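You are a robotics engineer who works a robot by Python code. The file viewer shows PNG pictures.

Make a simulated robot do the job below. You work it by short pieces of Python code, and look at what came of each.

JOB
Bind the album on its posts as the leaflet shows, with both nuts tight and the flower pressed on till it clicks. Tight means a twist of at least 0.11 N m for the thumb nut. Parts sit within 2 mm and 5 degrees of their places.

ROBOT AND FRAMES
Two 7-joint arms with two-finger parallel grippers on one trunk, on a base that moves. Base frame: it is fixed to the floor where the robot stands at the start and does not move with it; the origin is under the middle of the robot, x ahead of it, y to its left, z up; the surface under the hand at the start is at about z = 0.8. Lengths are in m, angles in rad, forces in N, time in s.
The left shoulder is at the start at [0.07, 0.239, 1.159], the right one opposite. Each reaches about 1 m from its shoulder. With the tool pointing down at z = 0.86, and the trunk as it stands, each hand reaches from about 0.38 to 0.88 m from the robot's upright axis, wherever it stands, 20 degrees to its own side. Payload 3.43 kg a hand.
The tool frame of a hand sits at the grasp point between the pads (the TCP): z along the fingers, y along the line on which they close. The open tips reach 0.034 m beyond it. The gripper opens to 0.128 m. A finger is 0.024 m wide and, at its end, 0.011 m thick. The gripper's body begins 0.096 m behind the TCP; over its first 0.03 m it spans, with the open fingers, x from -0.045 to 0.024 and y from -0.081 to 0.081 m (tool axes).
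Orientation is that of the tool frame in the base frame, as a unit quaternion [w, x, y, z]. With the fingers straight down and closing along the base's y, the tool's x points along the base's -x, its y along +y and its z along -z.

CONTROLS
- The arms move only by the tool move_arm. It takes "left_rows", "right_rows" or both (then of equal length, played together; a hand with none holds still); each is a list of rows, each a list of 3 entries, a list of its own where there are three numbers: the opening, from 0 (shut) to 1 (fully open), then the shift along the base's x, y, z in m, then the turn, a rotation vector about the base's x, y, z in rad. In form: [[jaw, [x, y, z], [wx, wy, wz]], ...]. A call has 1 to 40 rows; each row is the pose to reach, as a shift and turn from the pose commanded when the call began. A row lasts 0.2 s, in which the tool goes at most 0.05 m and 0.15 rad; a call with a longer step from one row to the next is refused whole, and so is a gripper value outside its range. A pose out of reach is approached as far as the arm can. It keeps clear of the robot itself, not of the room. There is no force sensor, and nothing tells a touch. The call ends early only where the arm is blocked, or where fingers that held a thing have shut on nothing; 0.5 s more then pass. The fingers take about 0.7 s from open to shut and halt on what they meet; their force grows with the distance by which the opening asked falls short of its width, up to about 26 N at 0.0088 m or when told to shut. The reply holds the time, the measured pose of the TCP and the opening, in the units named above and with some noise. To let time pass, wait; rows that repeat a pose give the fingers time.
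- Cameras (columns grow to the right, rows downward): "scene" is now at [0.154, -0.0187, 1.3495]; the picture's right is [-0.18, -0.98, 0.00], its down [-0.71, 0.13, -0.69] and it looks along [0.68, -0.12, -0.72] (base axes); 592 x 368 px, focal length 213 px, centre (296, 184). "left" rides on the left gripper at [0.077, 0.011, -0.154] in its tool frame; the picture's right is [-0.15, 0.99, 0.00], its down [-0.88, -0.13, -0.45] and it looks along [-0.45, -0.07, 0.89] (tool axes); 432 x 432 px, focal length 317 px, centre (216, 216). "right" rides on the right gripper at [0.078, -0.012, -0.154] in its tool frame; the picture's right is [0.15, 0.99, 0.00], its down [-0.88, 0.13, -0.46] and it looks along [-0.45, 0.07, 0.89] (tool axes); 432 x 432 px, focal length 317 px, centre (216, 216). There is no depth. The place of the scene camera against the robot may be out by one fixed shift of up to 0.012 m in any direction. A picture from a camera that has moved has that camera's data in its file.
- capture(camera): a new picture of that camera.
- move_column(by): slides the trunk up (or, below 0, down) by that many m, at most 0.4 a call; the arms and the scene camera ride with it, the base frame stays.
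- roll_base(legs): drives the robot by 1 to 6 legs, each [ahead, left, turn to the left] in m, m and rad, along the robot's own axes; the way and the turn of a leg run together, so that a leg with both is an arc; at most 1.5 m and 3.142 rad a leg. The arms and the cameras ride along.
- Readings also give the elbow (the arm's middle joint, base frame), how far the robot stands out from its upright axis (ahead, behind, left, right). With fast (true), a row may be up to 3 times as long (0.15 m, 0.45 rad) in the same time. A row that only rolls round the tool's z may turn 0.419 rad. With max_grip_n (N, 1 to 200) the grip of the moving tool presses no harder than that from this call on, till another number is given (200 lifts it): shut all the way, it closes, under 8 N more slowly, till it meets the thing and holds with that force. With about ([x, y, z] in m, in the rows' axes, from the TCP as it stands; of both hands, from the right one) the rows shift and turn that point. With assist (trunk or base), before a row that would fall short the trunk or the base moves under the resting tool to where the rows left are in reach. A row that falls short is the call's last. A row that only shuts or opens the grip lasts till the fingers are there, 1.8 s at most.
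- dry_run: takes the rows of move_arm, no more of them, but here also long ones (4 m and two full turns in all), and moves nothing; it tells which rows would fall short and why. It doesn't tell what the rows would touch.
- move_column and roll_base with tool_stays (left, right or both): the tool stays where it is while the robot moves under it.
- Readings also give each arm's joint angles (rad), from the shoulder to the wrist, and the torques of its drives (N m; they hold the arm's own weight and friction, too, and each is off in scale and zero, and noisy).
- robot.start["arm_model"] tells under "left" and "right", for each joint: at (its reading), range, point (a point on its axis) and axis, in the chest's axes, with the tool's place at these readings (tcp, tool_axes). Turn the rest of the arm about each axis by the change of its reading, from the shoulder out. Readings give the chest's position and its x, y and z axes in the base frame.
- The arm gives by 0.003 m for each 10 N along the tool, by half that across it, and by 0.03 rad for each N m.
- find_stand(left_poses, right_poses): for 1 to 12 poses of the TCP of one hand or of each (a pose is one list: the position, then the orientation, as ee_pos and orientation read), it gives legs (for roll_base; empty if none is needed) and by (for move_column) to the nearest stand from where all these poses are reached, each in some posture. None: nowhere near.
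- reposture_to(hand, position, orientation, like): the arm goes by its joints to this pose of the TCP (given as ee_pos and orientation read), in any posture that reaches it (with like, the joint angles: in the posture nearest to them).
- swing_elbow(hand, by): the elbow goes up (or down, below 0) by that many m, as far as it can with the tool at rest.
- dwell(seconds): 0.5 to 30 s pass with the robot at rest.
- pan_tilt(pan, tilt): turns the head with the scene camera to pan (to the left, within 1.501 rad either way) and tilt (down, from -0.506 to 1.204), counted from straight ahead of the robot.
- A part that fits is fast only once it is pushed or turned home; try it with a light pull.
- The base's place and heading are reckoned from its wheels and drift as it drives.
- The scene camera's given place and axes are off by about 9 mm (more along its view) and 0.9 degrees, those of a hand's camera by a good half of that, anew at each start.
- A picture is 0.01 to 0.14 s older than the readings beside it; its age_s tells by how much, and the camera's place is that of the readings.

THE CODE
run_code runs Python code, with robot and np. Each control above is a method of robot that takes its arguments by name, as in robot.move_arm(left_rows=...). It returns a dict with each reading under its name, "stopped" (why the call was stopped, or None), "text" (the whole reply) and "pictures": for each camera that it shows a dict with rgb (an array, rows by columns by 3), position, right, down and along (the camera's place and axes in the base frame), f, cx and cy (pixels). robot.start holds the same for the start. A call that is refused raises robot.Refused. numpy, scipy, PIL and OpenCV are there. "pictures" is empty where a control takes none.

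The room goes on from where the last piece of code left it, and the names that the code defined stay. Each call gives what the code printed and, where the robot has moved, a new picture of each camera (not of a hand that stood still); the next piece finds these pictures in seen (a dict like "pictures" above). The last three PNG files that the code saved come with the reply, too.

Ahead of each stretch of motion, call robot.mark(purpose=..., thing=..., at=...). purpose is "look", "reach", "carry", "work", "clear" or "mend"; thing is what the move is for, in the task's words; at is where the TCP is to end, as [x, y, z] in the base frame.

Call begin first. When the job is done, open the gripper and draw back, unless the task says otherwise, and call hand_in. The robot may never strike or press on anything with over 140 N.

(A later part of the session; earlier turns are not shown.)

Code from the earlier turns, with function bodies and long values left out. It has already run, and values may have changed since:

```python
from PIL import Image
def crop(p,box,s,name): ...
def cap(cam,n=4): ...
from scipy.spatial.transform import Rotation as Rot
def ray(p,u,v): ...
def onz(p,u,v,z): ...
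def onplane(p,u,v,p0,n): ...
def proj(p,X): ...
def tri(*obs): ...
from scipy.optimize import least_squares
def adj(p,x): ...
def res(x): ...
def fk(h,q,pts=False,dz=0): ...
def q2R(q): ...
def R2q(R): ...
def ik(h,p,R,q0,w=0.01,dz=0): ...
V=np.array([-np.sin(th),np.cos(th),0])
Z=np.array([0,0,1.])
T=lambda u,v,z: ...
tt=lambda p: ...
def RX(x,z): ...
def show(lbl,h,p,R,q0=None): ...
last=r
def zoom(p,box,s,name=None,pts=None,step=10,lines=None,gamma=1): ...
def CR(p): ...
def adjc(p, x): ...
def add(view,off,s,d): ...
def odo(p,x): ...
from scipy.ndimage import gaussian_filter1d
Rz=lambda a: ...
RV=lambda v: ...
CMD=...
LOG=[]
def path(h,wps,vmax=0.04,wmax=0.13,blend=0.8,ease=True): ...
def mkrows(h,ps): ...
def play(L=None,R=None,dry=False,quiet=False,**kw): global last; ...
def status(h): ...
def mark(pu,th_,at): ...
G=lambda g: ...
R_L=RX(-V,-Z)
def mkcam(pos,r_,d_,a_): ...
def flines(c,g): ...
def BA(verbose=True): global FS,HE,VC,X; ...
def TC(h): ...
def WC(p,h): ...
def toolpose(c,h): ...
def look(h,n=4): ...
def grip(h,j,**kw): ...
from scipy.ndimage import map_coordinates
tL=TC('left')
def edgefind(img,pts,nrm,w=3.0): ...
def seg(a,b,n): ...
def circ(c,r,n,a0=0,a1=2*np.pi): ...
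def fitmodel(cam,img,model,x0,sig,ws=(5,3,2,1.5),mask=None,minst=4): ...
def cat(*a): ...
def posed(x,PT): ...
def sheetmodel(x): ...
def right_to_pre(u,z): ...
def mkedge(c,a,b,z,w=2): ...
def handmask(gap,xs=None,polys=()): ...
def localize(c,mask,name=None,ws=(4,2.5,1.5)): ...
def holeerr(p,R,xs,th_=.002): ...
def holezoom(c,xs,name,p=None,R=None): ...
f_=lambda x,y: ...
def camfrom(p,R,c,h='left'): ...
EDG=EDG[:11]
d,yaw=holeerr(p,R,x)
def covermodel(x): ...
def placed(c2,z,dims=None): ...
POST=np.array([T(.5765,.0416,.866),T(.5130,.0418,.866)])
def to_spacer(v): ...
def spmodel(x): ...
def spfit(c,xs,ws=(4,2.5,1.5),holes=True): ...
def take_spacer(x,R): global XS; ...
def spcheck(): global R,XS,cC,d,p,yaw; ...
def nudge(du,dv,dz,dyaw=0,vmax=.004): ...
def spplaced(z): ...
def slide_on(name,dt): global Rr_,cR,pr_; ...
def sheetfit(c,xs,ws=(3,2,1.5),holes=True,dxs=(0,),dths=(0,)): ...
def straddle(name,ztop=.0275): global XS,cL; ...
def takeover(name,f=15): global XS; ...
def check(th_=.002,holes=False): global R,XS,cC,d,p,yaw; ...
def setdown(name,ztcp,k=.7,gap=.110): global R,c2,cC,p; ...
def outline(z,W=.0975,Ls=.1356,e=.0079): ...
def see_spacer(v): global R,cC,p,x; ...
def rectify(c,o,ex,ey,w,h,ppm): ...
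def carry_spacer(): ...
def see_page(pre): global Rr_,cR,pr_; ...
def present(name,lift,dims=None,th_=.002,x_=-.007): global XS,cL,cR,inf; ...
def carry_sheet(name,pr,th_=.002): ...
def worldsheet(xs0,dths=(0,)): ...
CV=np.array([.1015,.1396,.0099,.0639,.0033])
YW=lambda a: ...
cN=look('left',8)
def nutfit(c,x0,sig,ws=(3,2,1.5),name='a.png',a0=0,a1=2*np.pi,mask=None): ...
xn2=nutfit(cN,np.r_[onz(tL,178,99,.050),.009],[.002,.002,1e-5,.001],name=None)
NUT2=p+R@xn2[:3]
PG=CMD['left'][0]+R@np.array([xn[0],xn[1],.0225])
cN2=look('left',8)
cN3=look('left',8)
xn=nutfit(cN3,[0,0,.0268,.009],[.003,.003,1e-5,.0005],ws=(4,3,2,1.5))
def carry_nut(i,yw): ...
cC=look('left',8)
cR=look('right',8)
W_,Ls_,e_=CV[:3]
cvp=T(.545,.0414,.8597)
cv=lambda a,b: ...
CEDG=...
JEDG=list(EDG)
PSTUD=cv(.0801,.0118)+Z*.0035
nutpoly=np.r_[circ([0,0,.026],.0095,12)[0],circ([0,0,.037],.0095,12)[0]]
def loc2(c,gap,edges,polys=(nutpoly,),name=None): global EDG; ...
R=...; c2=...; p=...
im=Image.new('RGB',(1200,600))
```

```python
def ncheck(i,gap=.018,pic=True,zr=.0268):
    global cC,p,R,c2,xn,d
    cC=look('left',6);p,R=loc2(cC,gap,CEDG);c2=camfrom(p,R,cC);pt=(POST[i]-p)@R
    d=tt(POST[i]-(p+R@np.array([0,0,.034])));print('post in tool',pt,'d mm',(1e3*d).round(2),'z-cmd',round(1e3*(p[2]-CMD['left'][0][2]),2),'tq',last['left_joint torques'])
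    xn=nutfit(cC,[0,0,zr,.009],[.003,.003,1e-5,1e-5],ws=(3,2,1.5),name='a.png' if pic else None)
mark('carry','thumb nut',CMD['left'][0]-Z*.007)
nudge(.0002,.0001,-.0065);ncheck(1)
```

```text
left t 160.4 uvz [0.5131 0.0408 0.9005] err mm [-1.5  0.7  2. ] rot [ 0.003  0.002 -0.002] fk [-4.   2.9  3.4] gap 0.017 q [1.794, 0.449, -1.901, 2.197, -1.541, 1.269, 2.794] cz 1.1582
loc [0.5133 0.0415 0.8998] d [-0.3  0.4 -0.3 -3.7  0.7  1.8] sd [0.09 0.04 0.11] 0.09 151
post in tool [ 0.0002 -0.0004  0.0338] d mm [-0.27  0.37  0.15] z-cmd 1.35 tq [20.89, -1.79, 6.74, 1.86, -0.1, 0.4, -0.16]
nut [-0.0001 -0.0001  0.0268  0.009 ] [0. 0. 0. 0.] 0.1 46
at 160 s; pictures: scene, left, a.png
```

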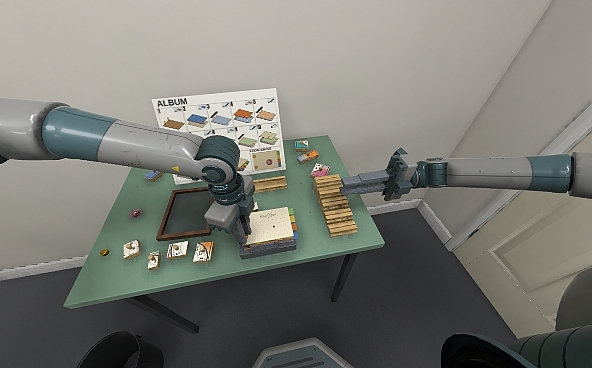

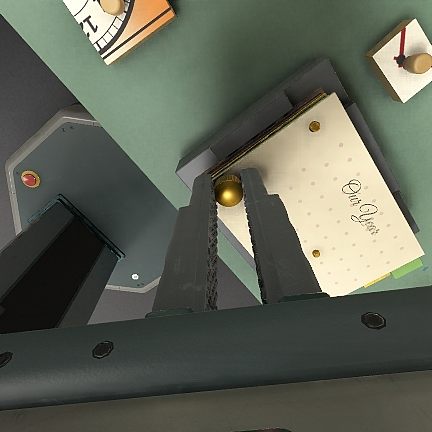

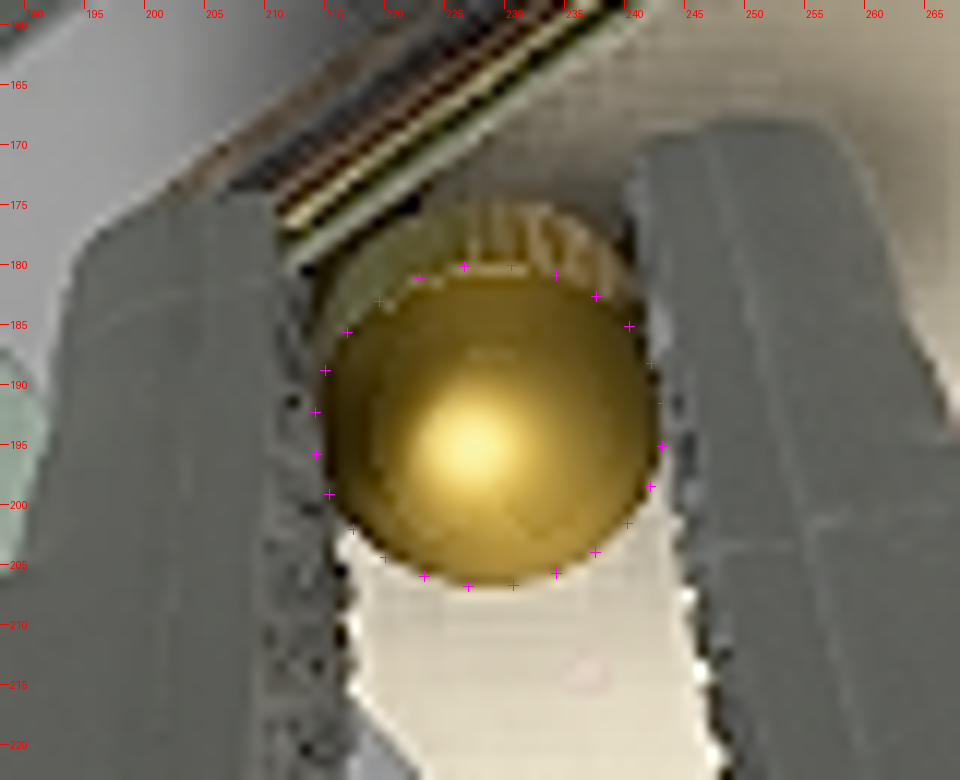

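```python
mark('work','thumb nut',CMD['left'][0]-Z*.004)
nudge(-.0002,.0003,-.002);ncheck(1)
```

```text
left t 161.1 uvz [0.5138 0.0411 0.8983] err mm [-0.6  0.7  1.8] rot [ 0.003  0.002 -0.002] fk [-4.4  2.6  3.2] gap 0.017 q [1.789, 0.45, -1.902, 2.199, -1.548, 1.267, 2.794] cz 1.1582
loc [0.5124 0.0406 0.8985] d [-1.6 -0.8  0.3  1.7  0.9 10.9] sd [0.09 0.04 0.11] 0.09 147
post in tool [0.0013 0.0001 0.0325] d mm [0.64 1.09 1.5 ] z-cmd 2.0 tq [20.5, -1.77, 6.76, 1.56, -0.16, 0.5, -0.18]
nut [-0.0002 -0.0001  0.0268  0.009 ] [0. 0. 0. 0.] 0.11 46
at 161 s; pictures: scene, a.png
```

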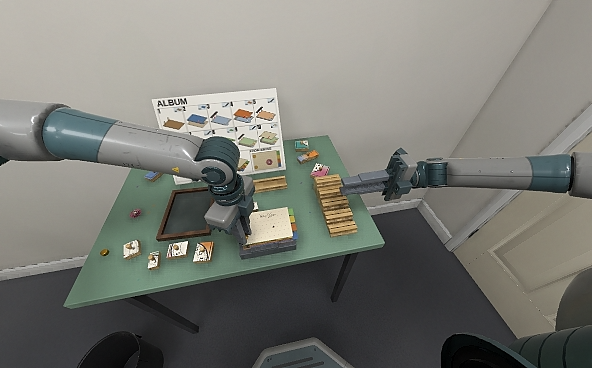

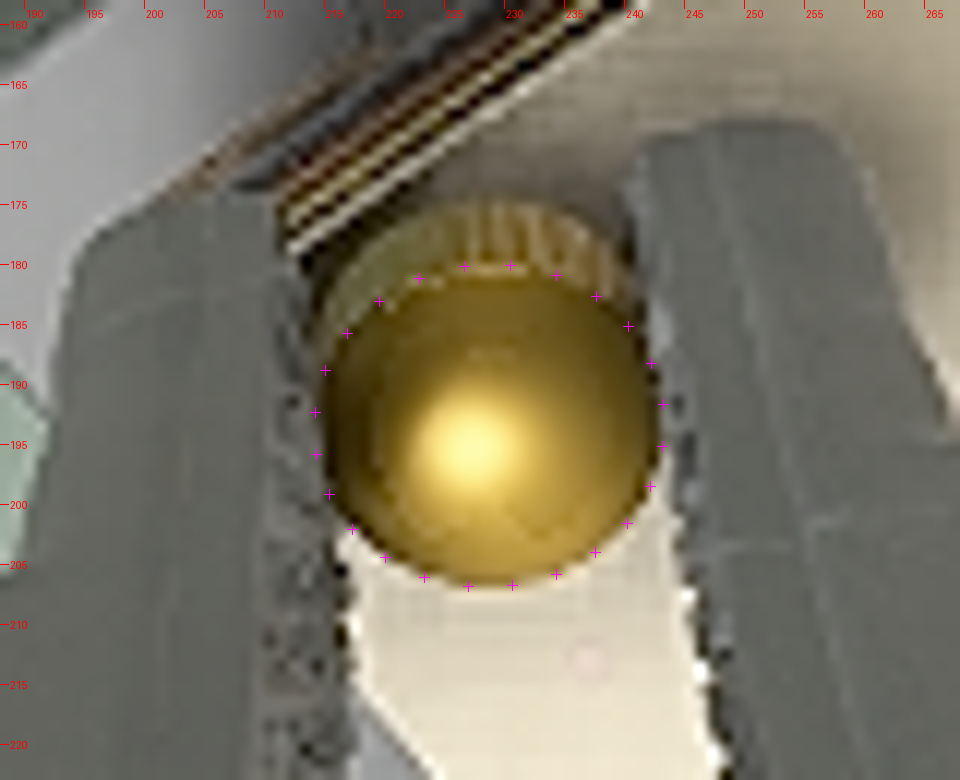

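```python
pj,Rj=loc2(cC,.018,JEDG);print(tt(Rot.from_matrix(Rj@CMD['left'][1].T).as_rotvec()),tt(Rot.from_matrix(R@CMD['left'][1].T).as_rotvec()))
prev=seen.get('left');print(prev is None)
cR2=look('right',8)
a=zoom(cR,(260,80,370,210),6).rotate(-90,expand=True);b=zoom(cR2,(260,80,370,210),6).rotate(-90,expand=True)
im=Image.new('RGB',(a.width*2,a.height));im.paste(a,(0,0));im.paste(b,(a.width,0));im.save('b.png')
pp=LOG[-2][0]['pictures'];print(pp.keys())
if 'left' in pp:
    df=np.clip(128+3*(cC['rgb'].astype(float)-pp['left']['rgb']),0,255).astype(np.uint8);zoom(df,(80,0,432,330),3,'c.png')
```

```text
loc [0.5139 0.0425 0.8983] d [ 0.2  0.8  0.1  5.3  1.1 -6.8] sd [0.09 0.09 0.09] 0.17 204
[ 0.0068  0.0028 -0.0094] [0.0032 0.002  0.0083]
False
dict_keys([])
at 161 s; pictures: b.png
```

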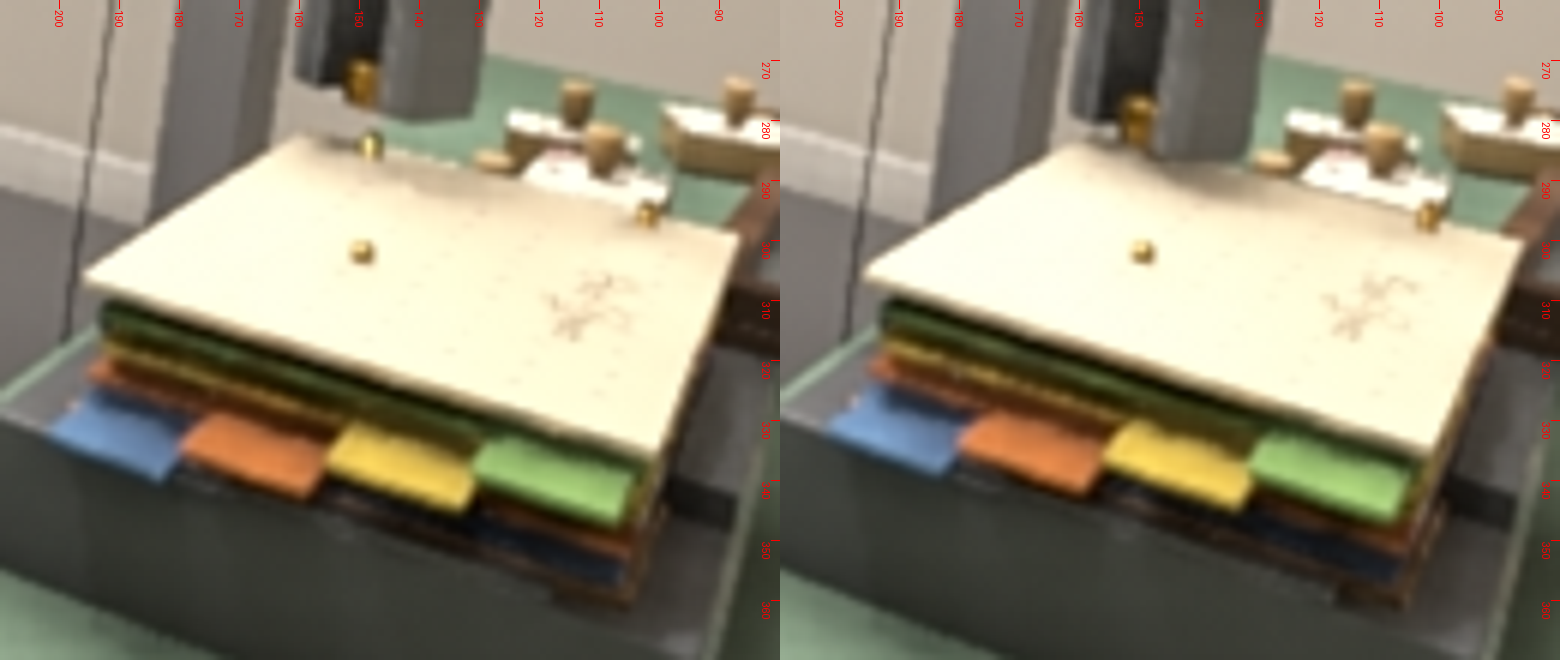

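```python
def turn(a,dz=0,step=.3,du=0,dv=0,jaw=None,**kw):
    p0,R0_,j=CMD['left'];n=int(np.ceil(abs(a)/step))+1
    w=np.ones(n);w[0]=w[-1]=.5;f=np.cumsum(w)/w.sum()
    return play(L=[(p0+T(du,dv,dz)*min(1,s*1.5),Rz(a*s)@R0_,j if jaw is None else jaw) for s in f],**kw)
def ncheck(i,gap=.018,zr=.0268):
    global cC,p,R,c2,xn,d
    cC=look('left',6)
    for ed in(JEDG,CEDG):
        p,R=loc2(cC,gap,ed);d=tt(POST[i]-(p+R@np.array([0,0,.034])));print('   d mm',(1e3*d).round(2),'z-cmd',round(1e3*(p[2]-CMD['left'][0][2]),2),'rot',tt(Rot.from_matrix(R@CMD['left'][1].T).as_rotvec()))
    c2=camfrom(p,R,cC);print('tq',last['left_joint torques'])
    xn=nutfit(cC,[0,0,zr,.009],[.003,.003,1e-5,1e-5],ws=(3,2,1.5))
turn(-2.65,-.0015);ncheck(1)
```

```text
left t 163.7 uvz [0.513  0.0404 0.8952] err mm [-1.4  0.   0.2] rot [ 0.006 -0.002 -0.004] fk [-4.6  2.1  4.5] gap 0.017 q [1.777, 0.449, -1.888, 2.201, -1.557, 1.285, 0.154] cz 1.1585
loc [0.5131 0.0419 0.897 ] d [-0.2  0.6 -0.5  1.4 -0.4  2.8] sd [0.07 0.06 0.07] 0.19 184
   d mm [-0.23 -0.38  2.97] z-cmd 2.03 rot [ 0.0072 -0.0036 -0.0005]
loc [0.5127 0.042  0.8978] d [-0.7  0.7  0.3  0.8 -0.2  7.4] sd [0.09 0.13 0.15] 0.1 122
   d mm [ 0.22 -0.38  2.25] z-cmd 2.75 rot [ 0.0067 -0.0035  0.0041]
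tq [18.42, -3.97, 6.75, 1.85, 0.21, -0.3, -0.28]
nut [-0.0003 -0.0001  0.0268  0.009 ] [0. 0. 0. 0.] 0.17 47
at 164 s; pictures: scene, left, a.png
```

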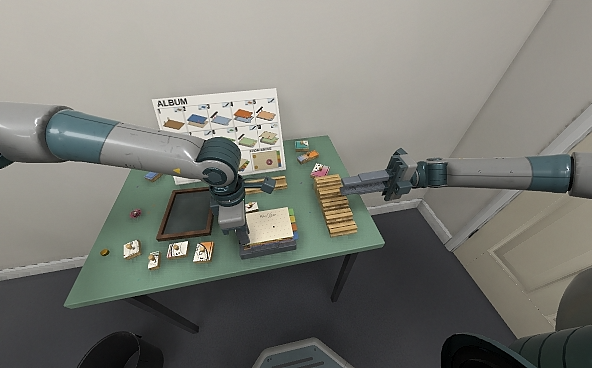

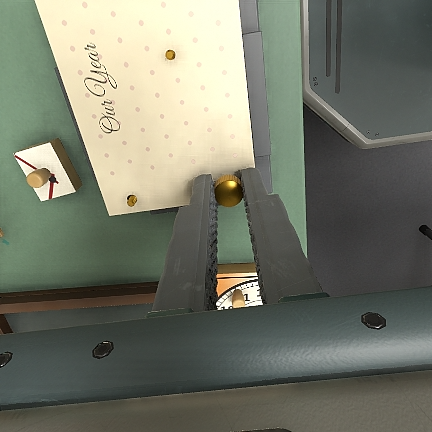

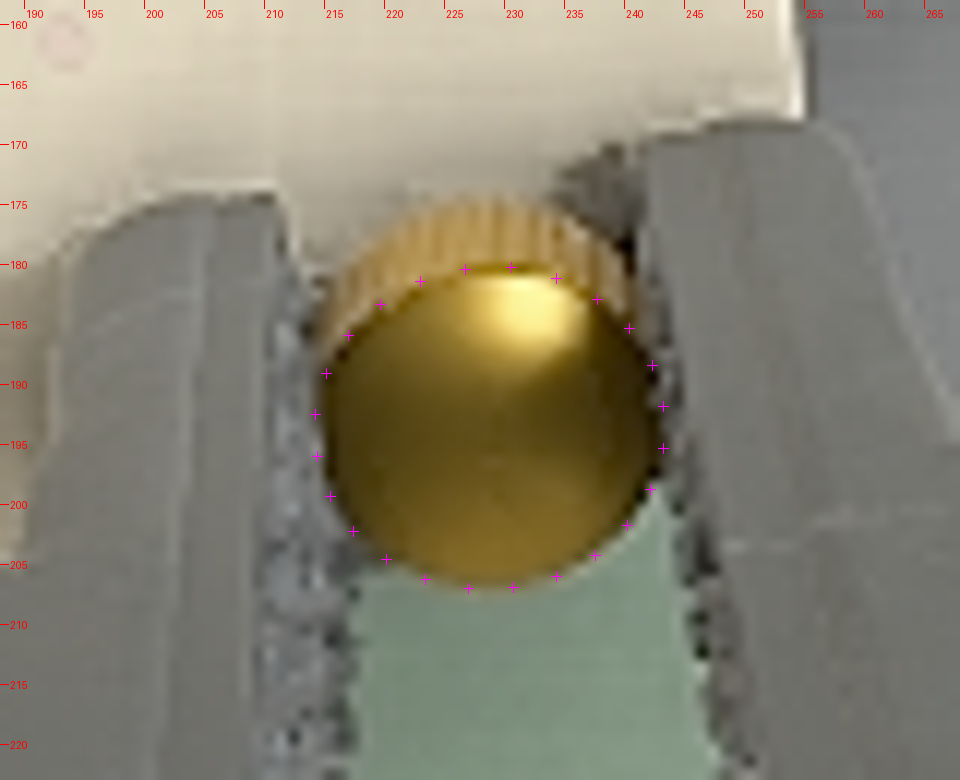

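```python
def nutstrip(cs,name='b.png'):
    im=Image.new('RGB',(480*len(cs),480))
    for i,c in enumerate(cs): im.paste(zoom(c,(209,170,249,210),12,step=5,gamma=.7),(480*i,0))
    im.save(name)
c_a=cC
turn(-2.95,0);ncheck(1);nutstrip([c_a,cC])
```

```text
left t 166.5 uvz [0.513  0.0406 0.8947] err mm [-1.4  0.2 -0.3] rot [ 0.006 -0.002 -0.003] fk [-4.8  2.5  3.3] gap 0.0169 q [1.761, 0.454, -1.873, 2.199, -1.56, 1.3, -2.801] cz 1.1582
loc [0.5149 0.042  0.8986] d [ 1.4 -1.2  2.6  4.9 15.9  4.4] sd [0.1  0.09 0.1 ] 0.33 169
   d mm [-1.38 -0.47  1.38] z-cmd 3.62 rot [0.0089 0.0161 0.0005]
loc [0.5129 0.0407 0.8965] d [-0.9 -2.   0.5 -1.7  1.2  5.9] sd [0.44 0.44 1.03] 0.11 73
   d mm [0.16 0.87 3.45] z-cmd 1.55 rot [0.0053 0.0005 0.0021]
tq [19.22, -2.57, 6.2, 0.98, -0.16, 0.45, -0.25]
nut [-0.001   0.      0.0268  0.009 ] [0. 0. 0. 0.] 0.1 47
at 167 s; pictures: scene, left, a.png, b.png
```

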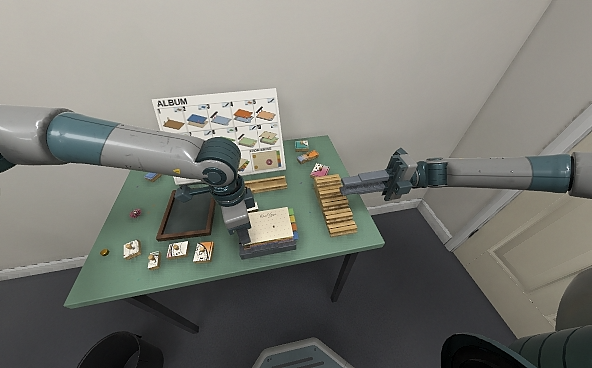

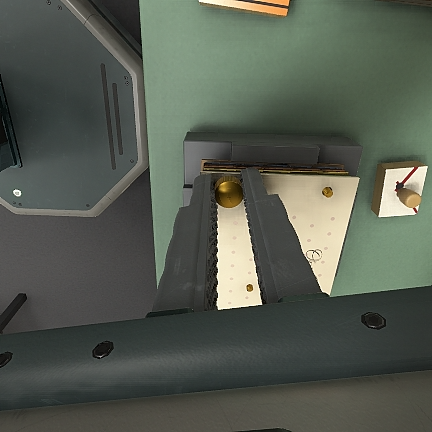

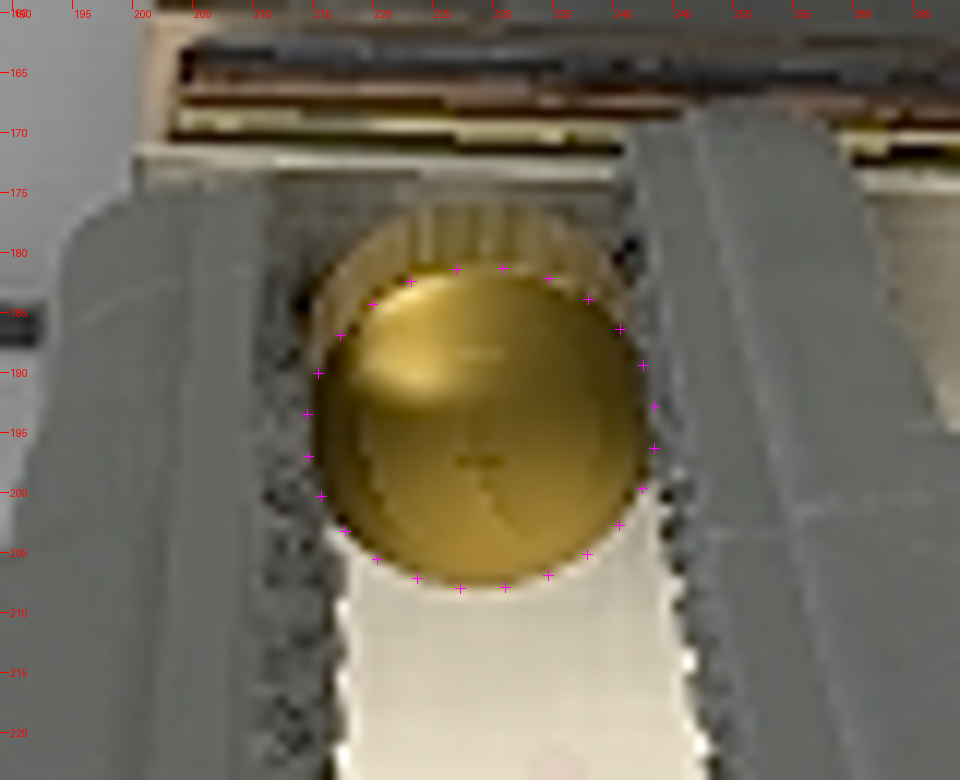

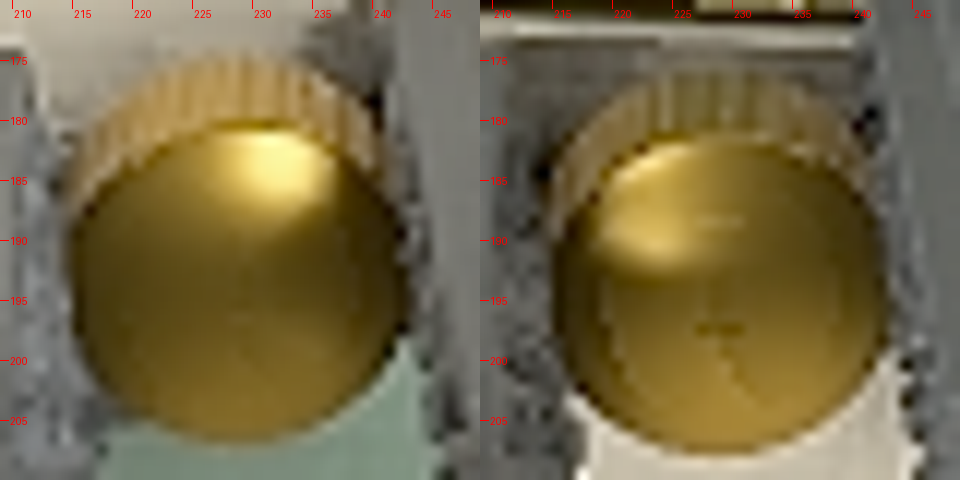

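```python
def rewind(a,dz,du=0,dv=0):
    grip('left',G(.027),quiet=True);turn(a,dz,step=.41,du=du,dv=dv)
rewind(5.6,.001);ncheck(1,.027);c_a=cC
cR2=look('right',8);zoom(cR2,(260,125,305,170),18,pts=[proj(cR2,POST[1])]).rotate(-90,expand=True).save('b.png')
```

```text
left t 171.0 uvz [0.514  0.0407 0.8942] err mm [-0.4  0.3 -1.8] rot [-0.001  0.002  0.002] fk [-4.2  2.1  0.4] gap 0.0271 q [1.782, 0.449, -1.904, 2.197, -1.555, 1.265, 2.801] cz 1.1597
loc [0.5143 0.0416 0.8962] d [ 1.2 -0.   1.3  5.6  0.5 -6.3] sd [0.09 0.07 0.08] 0.18 223
   d mm [-1.24 -0.09  3.78] z-cmd 0.21 rot [ 0.0071  0.0029 -0.0045]
loc [0.513  0.0409 0.896 ] d [-0.3 -0.5  1.1 -0.2  0.3  8.7] sd [0.08 0.04 0.09] 0.08 159
   d mm [0.06 0.84 3.97] z-cmd 0.03 rot [0.0014 0.0016 0.0105]
tq [20.18, -3.08, 7.07, 1.42, 0.02, 0.5, -0.2]
nut [-0.0013 -0.0004  0.0268  0.009 ] [0. 0. 0. 0.] 0.21 46
at 171 s; pictures: scene, left, a.png, b.png
```

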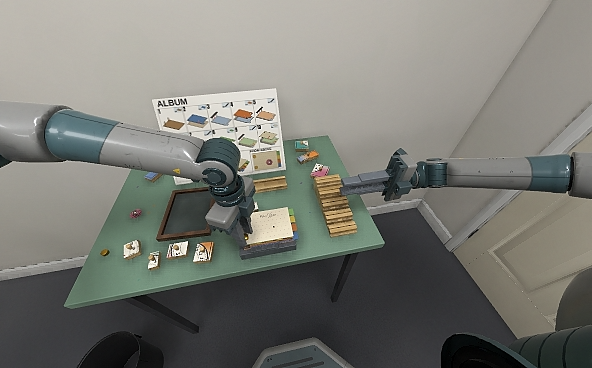

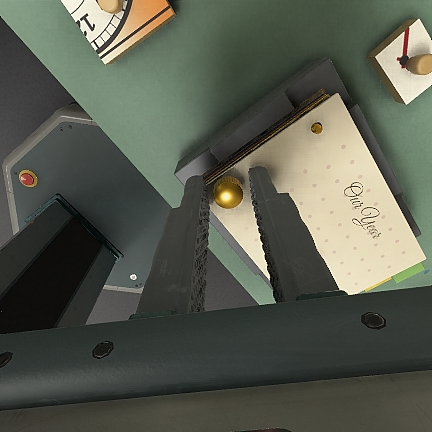

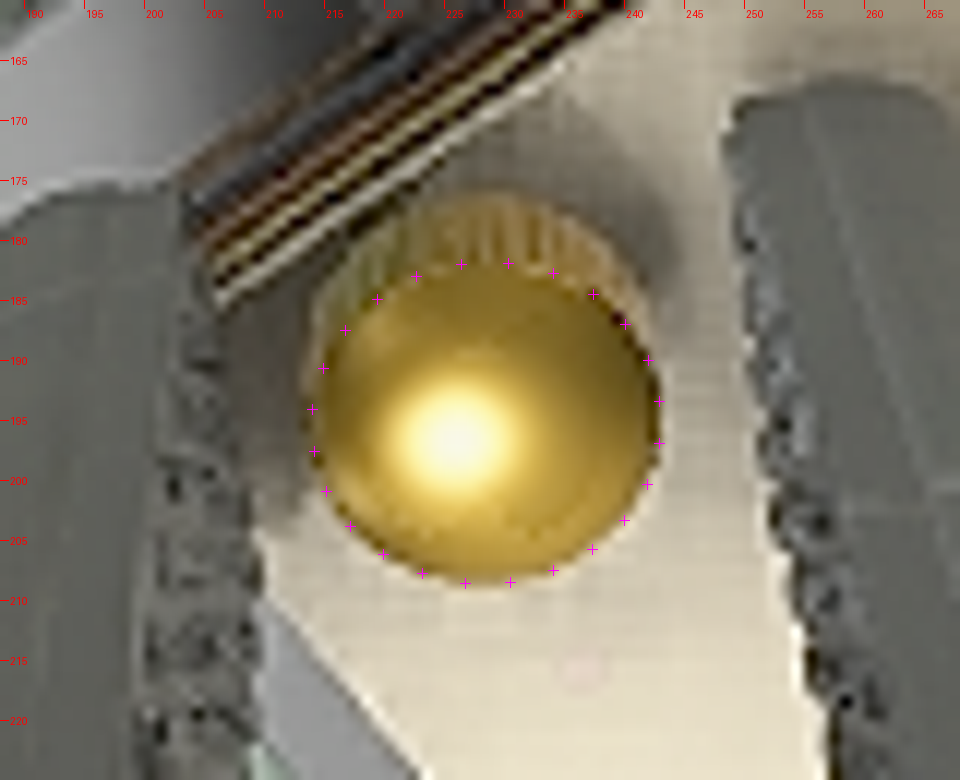

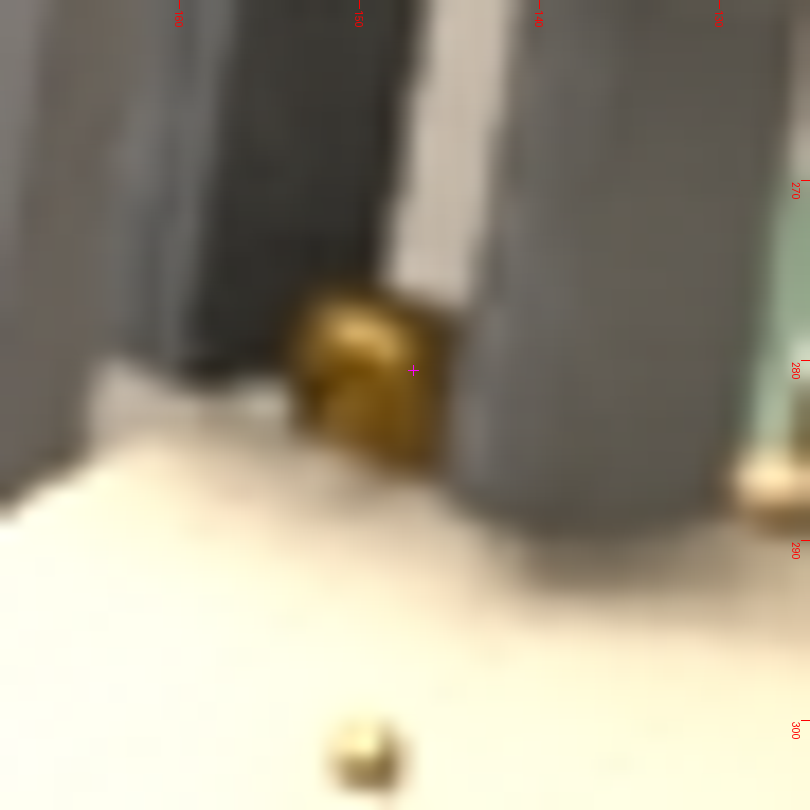

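```python
HIST=[(cC,cR2)]
grip('left',0.0,max_grip_n=15)
turn(-5.6,-.001,step=.35);ncheck(1);c_b=cC;nutstrip([c_a,c_b])
```

```text
left t 172.1 uvz [0.5135 0.0405 0.8945] err mm [-0.9  0.1 -1.5] rot [0.002 0.001 0.002] fk [-3.9  2.   1.1] gap 0.0172 q [1.784, 0.447, -1.904, 2.197, -1.555, 1.267, 2.805] cz 1.1597
left t 176.0 uvz [0.5131 0.0411 0.8951] err mm [-1.3  0.7  0.1] rot [ 0.003  0.001 -0.004] fk [-4.1  2.6  1.3] gap 0.0171 q [1.758, 0.456, -1.876, 2.199, -1.567, 1.295, -2.801] cz 1.1598
loc [0.5138 0.0419 0.8959] d [ 0.9 -0.1  0.1  9.5  6.   1. ] sd [0.12 0.1  0.14] 0.32 144
   d mm [-0.54 -0.44  4.14] z-cmd 0.86 rot [ 0.0108  0.0074 -0.0019]
loc [0.5125 0.0406 0.896 ] d [-0.6 -1.1  0.2 -2.1  2.1  9.7] sd [0.44 0.45 1.03] 0.1 74
   d mm [0.52 1.2  3.96] z-cmd 1.04 rot [0.0001 0.0014 0.0069]
tq [19.48, -1.65, 6.23, 1.52, -0.02, 0.6, -0.26]
nut [-0.0007  0.      0.0268  0.009 ] [0. 0. 0. 0.] 0.18 45
at 176 s; pictures: scene, left, a.png, b.png
```

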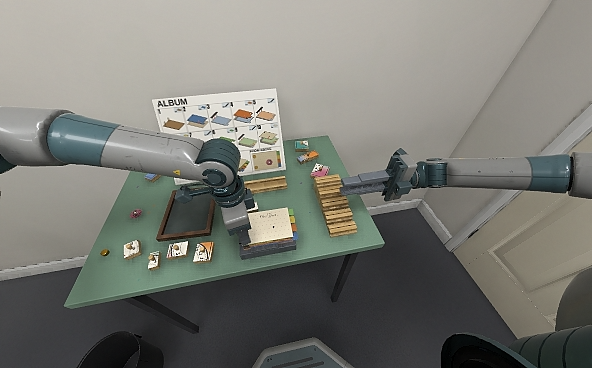

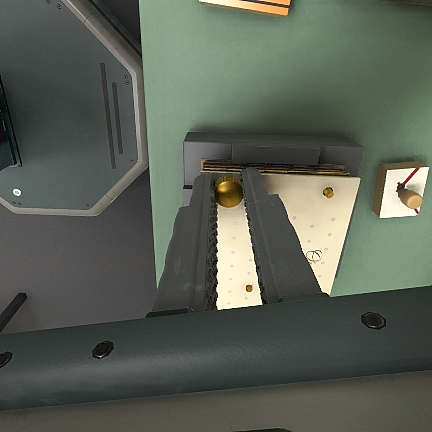

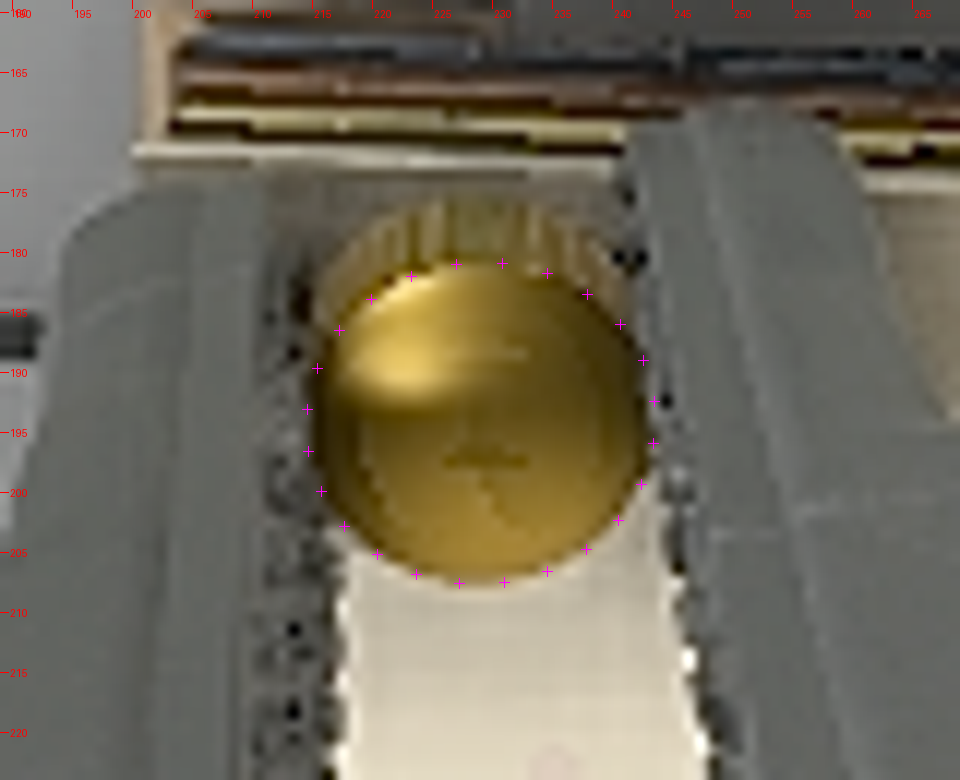

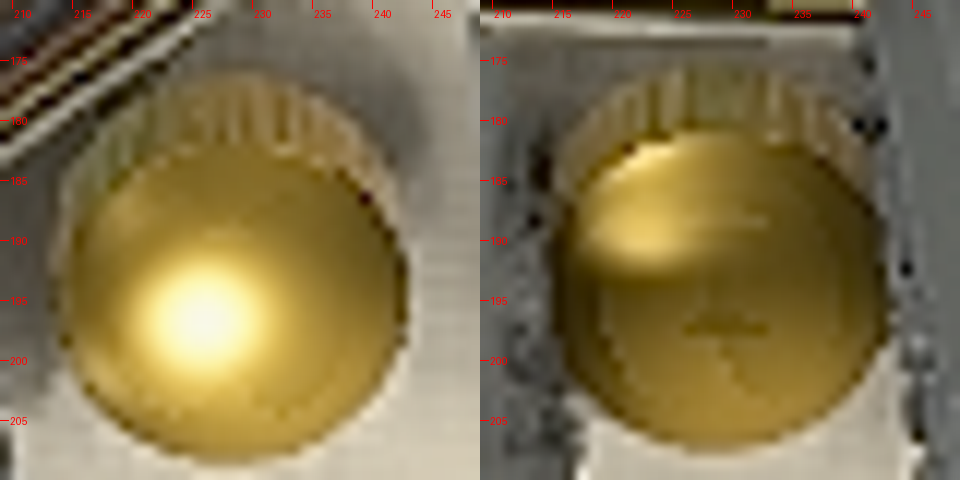

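```python
def knurl(c,xn):
    a=np.linspace(-1.0,1.1,211);out=0
    for z in np.linspace(.002,.007,6):
        uv=proj(tL,xn[:3]+np.c_[.009*np.cos(a),.009*np.sin(a),z+0*a]);out=out+map_coordinates(c['rgb'].astype(float).mean(2),[uv[:,1]-.5,uv[:,0]-.5],order=3)/6
    return a,out/gaussian_filter1d(out,10)-1
k0=look('left',16);xk0=xn.copy()
play(L=[(CMD['left'][0],Rz(-.08)@CMD['left'][1],0.0)]);print(last['left_joint torques'])
k1=look('left',16);xk1=nutfit(k1,xn,[.003,.003,1e-5,1e-5],name=None)
a,s0=knurl(k0,xk0);_,s1=knurl(k1,xk1);print('corr',np.corrcoef(s0,s1)[0,1])
for s in(s0,s1):
    ns=np.arange(15,70);F=np.array([(s*np.exp(-1j*n*a)).mean() for n in ns]);i=np.argmax(abs(F));print(ns[i],abs(F[i]),np.angle(F[i]))
nutstrip([k0,k1])
```

```text
left t 176.8 uvz [0.5132 0.0413 0.8952] err mm [-1.2  0.9  0.2] rot [0.003 0.    0.003] fk [-4.3  3.   1.1] gap 0.0171 q [1.756, 0.456, -1.874, 2.199, -1.567, 1.299, -2.876] cz 1.1597
[20.63, -3.21, 7.71, 1.2, 0.06, 0.39, -0.26]
nut [-0.0007  0.      0.0268  0.009 ] [0. 0. 0. 0.] 0.19 46
corr 0.9081376139006212
30 0.04787244848482906 -2.4182637171709853
30 0.051916570300988014 -2.924946265940755
at 177 s; pictures: scene, left, b.png
```

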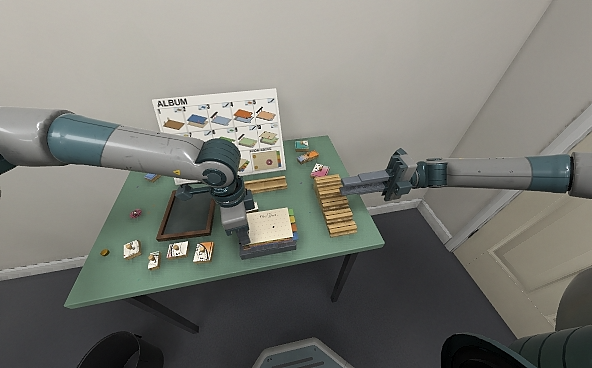

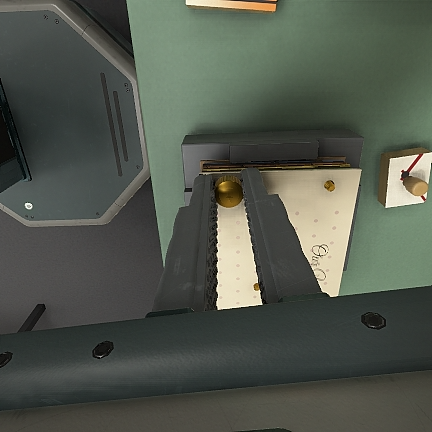

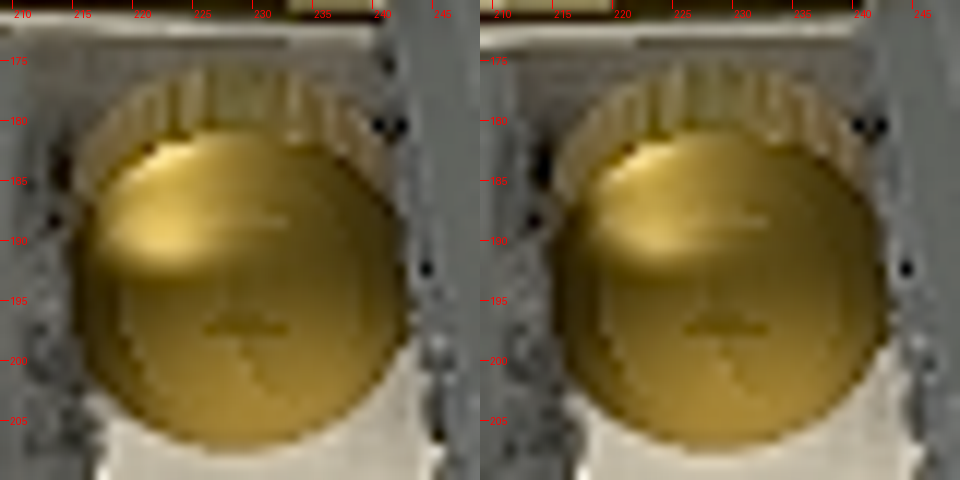

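```python
r0=look('right',8)
nudge(0,0,.003);ncheck(1);k2=cC;r1=look('right',8)
def pair(a,b,name):
    im=Image.new('RGB',(a.width*2,a.height));im.paste(a,(0,0));im.paste(b,(a.width,0));im.save(name)
pair(zoom(k1,(175,125,285,225),7),zoom(k2,(175,125,285,225),7),'b.png')
pair(*[zoom(c,(260,80,370,210),6).rotate(-90,expand=True) for c in(r0,r1)],'c.png')
```

```text
left t 177.7 uvz [0.5135 0.0414 0.8967] err mm [-0.9  1.  -1.3] rot [0.004 0.002 0.001] fk [-4.   2.4  0.8] gap 0.0171 q [1.759, 0.456, -1.869, 2.197, -1.559, 1.302, -2.88] cz 1.1597
loc [0.5131 0.0417 0.8994] d [0.1 0.7 2.2 6.4 2.  1.6] sd [0.1  0.11 0.14] 0.25 146
   d mm [ 0.15 -0.22  0.58] z-cmd 1.42 rot [0.0093 0.0061 0.0011]
loc [0.5125 0.0408 0.8971] d [-0.5 -0.1 -0.2 -4.9  2.1 14.5] sd [0.41 0.45 1.04] 0.21 82
   d mm [0.59 1.05 2.93] z-cmd -0.93 rot [-0.0018  0.0041  0.0139]
tq [21.54, -2.27, 7.84, 1.72, 0.18, 0.73, -0.32]
nut [-0.0007  0.0001  0.0268  0.009 ] [0. 0. 0. 0.] 0.15 46
at 178 s; pictures: scene, a.png, b.png, c.png
```

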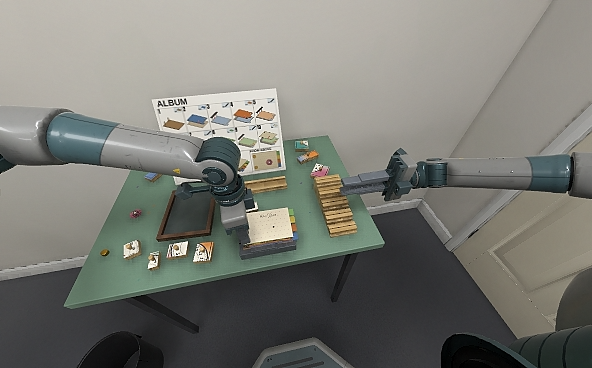

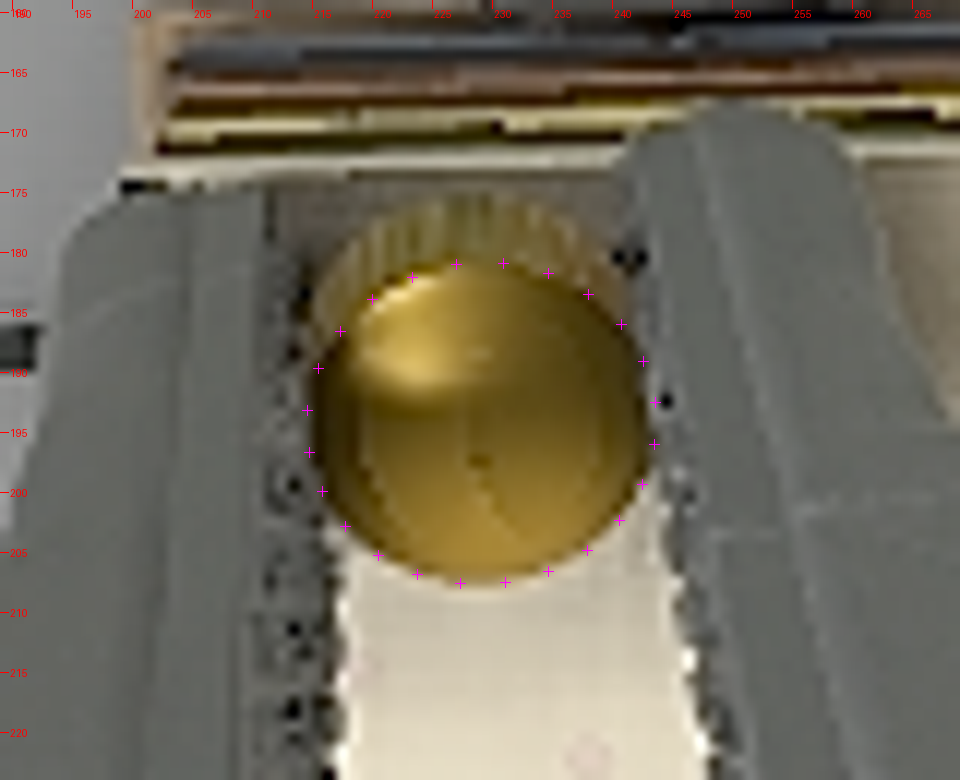

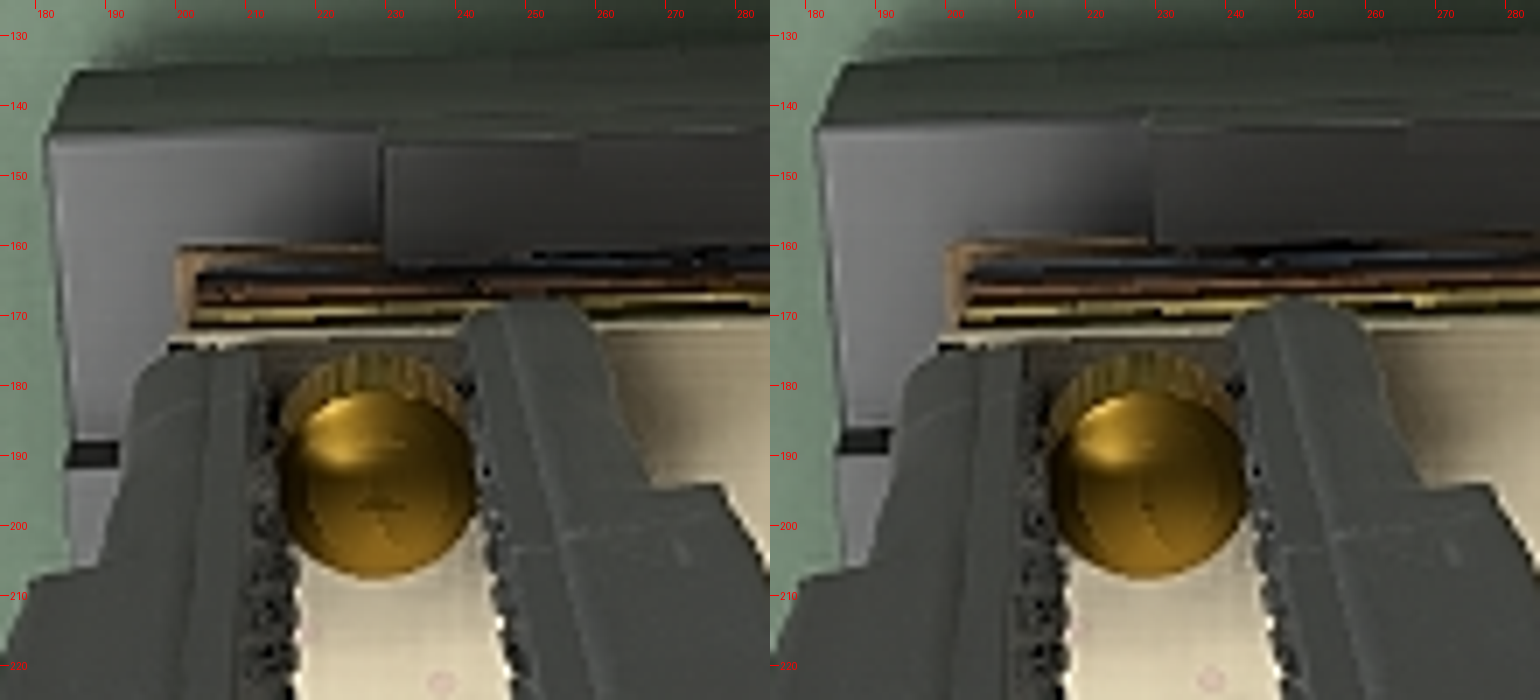

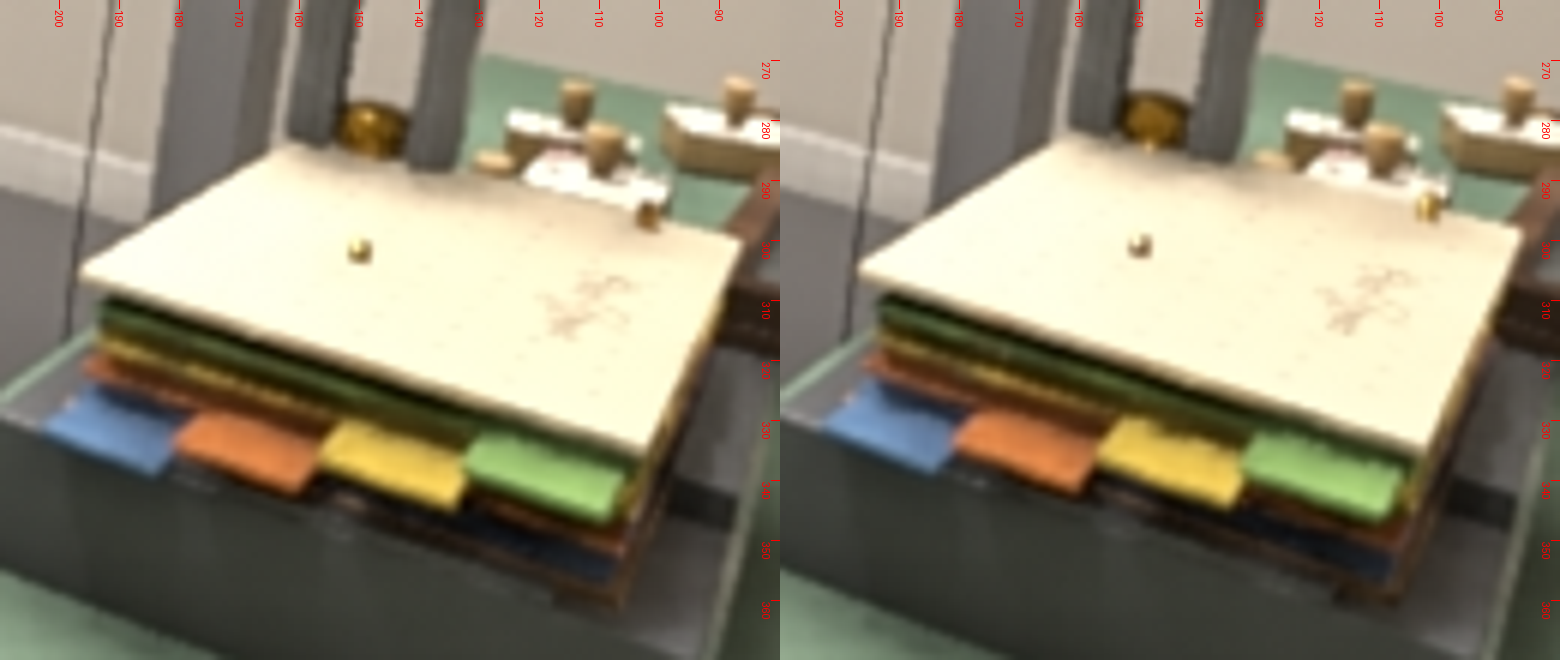

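```python
def shift(a,b,box):
    g=lambda c:c['rgb'].astype(float)
    A=g(a);B=g(b);yy,xx=np.mgrid[box[1]:box[3],box[0]:box[2]]
    f=lambda s:np.concatenate([(s[2]*map_coordinates(B[...,k],[yy+s[1],xx+s[0]],order=3)-A[yy,xx,k]).ravel() for k in range(3)])
    return least_squares(f,[0.01,0.01,1],loss='soft_l1',f_scale=5,diff_step=1e-3).x[:2]
def stroke(i,f=15,a=5.8,back=5.8,dz=-.001):
    global cE,rE
    rewind(back,.0005)
    grip('left',0.0,max_grip_n=f,quiet=True)
    turn(-a,dz,step=.35);ncheck(i);cE=cC;rE=look('right',8)
nudge(0,0,-.0028)
stroke(1)
print('nut',shift(r0,rE,(273,144,279,152)),'stud',shift(r0,rE,(298,146,306,154)),'far',shift(r0,rE,(292,98,300,106)))
pair(zoom(k1,(175,125,285,225),7),zoom(cE,(175,125,285,225),7),'b.png')
pair(*[zoom(c,(265,125,310,170),16).rotate(-90,expand=True) for c in(r0,rE)],'c.png')
```

```text
left t 178.4 uvz [0.5137 0.0412 0.8947] err mm [-0.7  0.8 -0.5] rot [0.    0.    0.001] fk [-4.1  2.5  1.9] gap 0.0171 q [1.756, 0.457, -1.871, 2.199, -1.566, 1.299, -2.88] cz 1.1597
left t 182.8 uvz [0.5131 0.0419 0.8956] err mm [-1.3  1.5 -0.1] rot [ 0.     0.    -0.001] fk [-4.7  3.3  1.8] gap 0.0271 q [1.794, 0.449, -1.915, 2.204, -1.557, 1.255, 2.925] cz 1.1572
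left t 188.0 uvz [0.5127 0.0417 0.8956] err mm [-1.7  1.3  0.9] rot [0.004 0.002 0.001] fk [-5.1  2.5  2.6] gap 0.0172 q [1.765, 0.454, -1.881, 2.201, -1.562, 1.29, -2.876] cz 1.1586
loc [0.512  0.0424 0.8966] d [0.6 0.3 1.1 2.2 0.6 0.2] sd [0.09 0.11 0.13] 0.24 145
   d mm [ 1.08 -0.77  3.35] z-cmd 1.95 rot [0.0056 0.0026 0.0009]
loc [0.5122 0.0407 0.8963] d [ 0.5 -1.4  0.8 -3.4  1.   8.8] sd [0.41 0.45 1.04] 0.11 82
   d mm [0.85 1.09 3.68] z-cmd 1.62 rot [-0.      0.002   0.0095]
tq [21.72, -2.22, 7.57, 1.49, 0.06, 0.36, -0.3]
nut [-0.0006  0.      0.0268  0.009 ] [0. 0. 0. 0.] 0.11 45
nut [-0.0337  0.3161] stud [-0.1743  0.0468] far [-0.3881  0.0349]
at 188 s; pictures: scene, a.png, b.png, c.png
```

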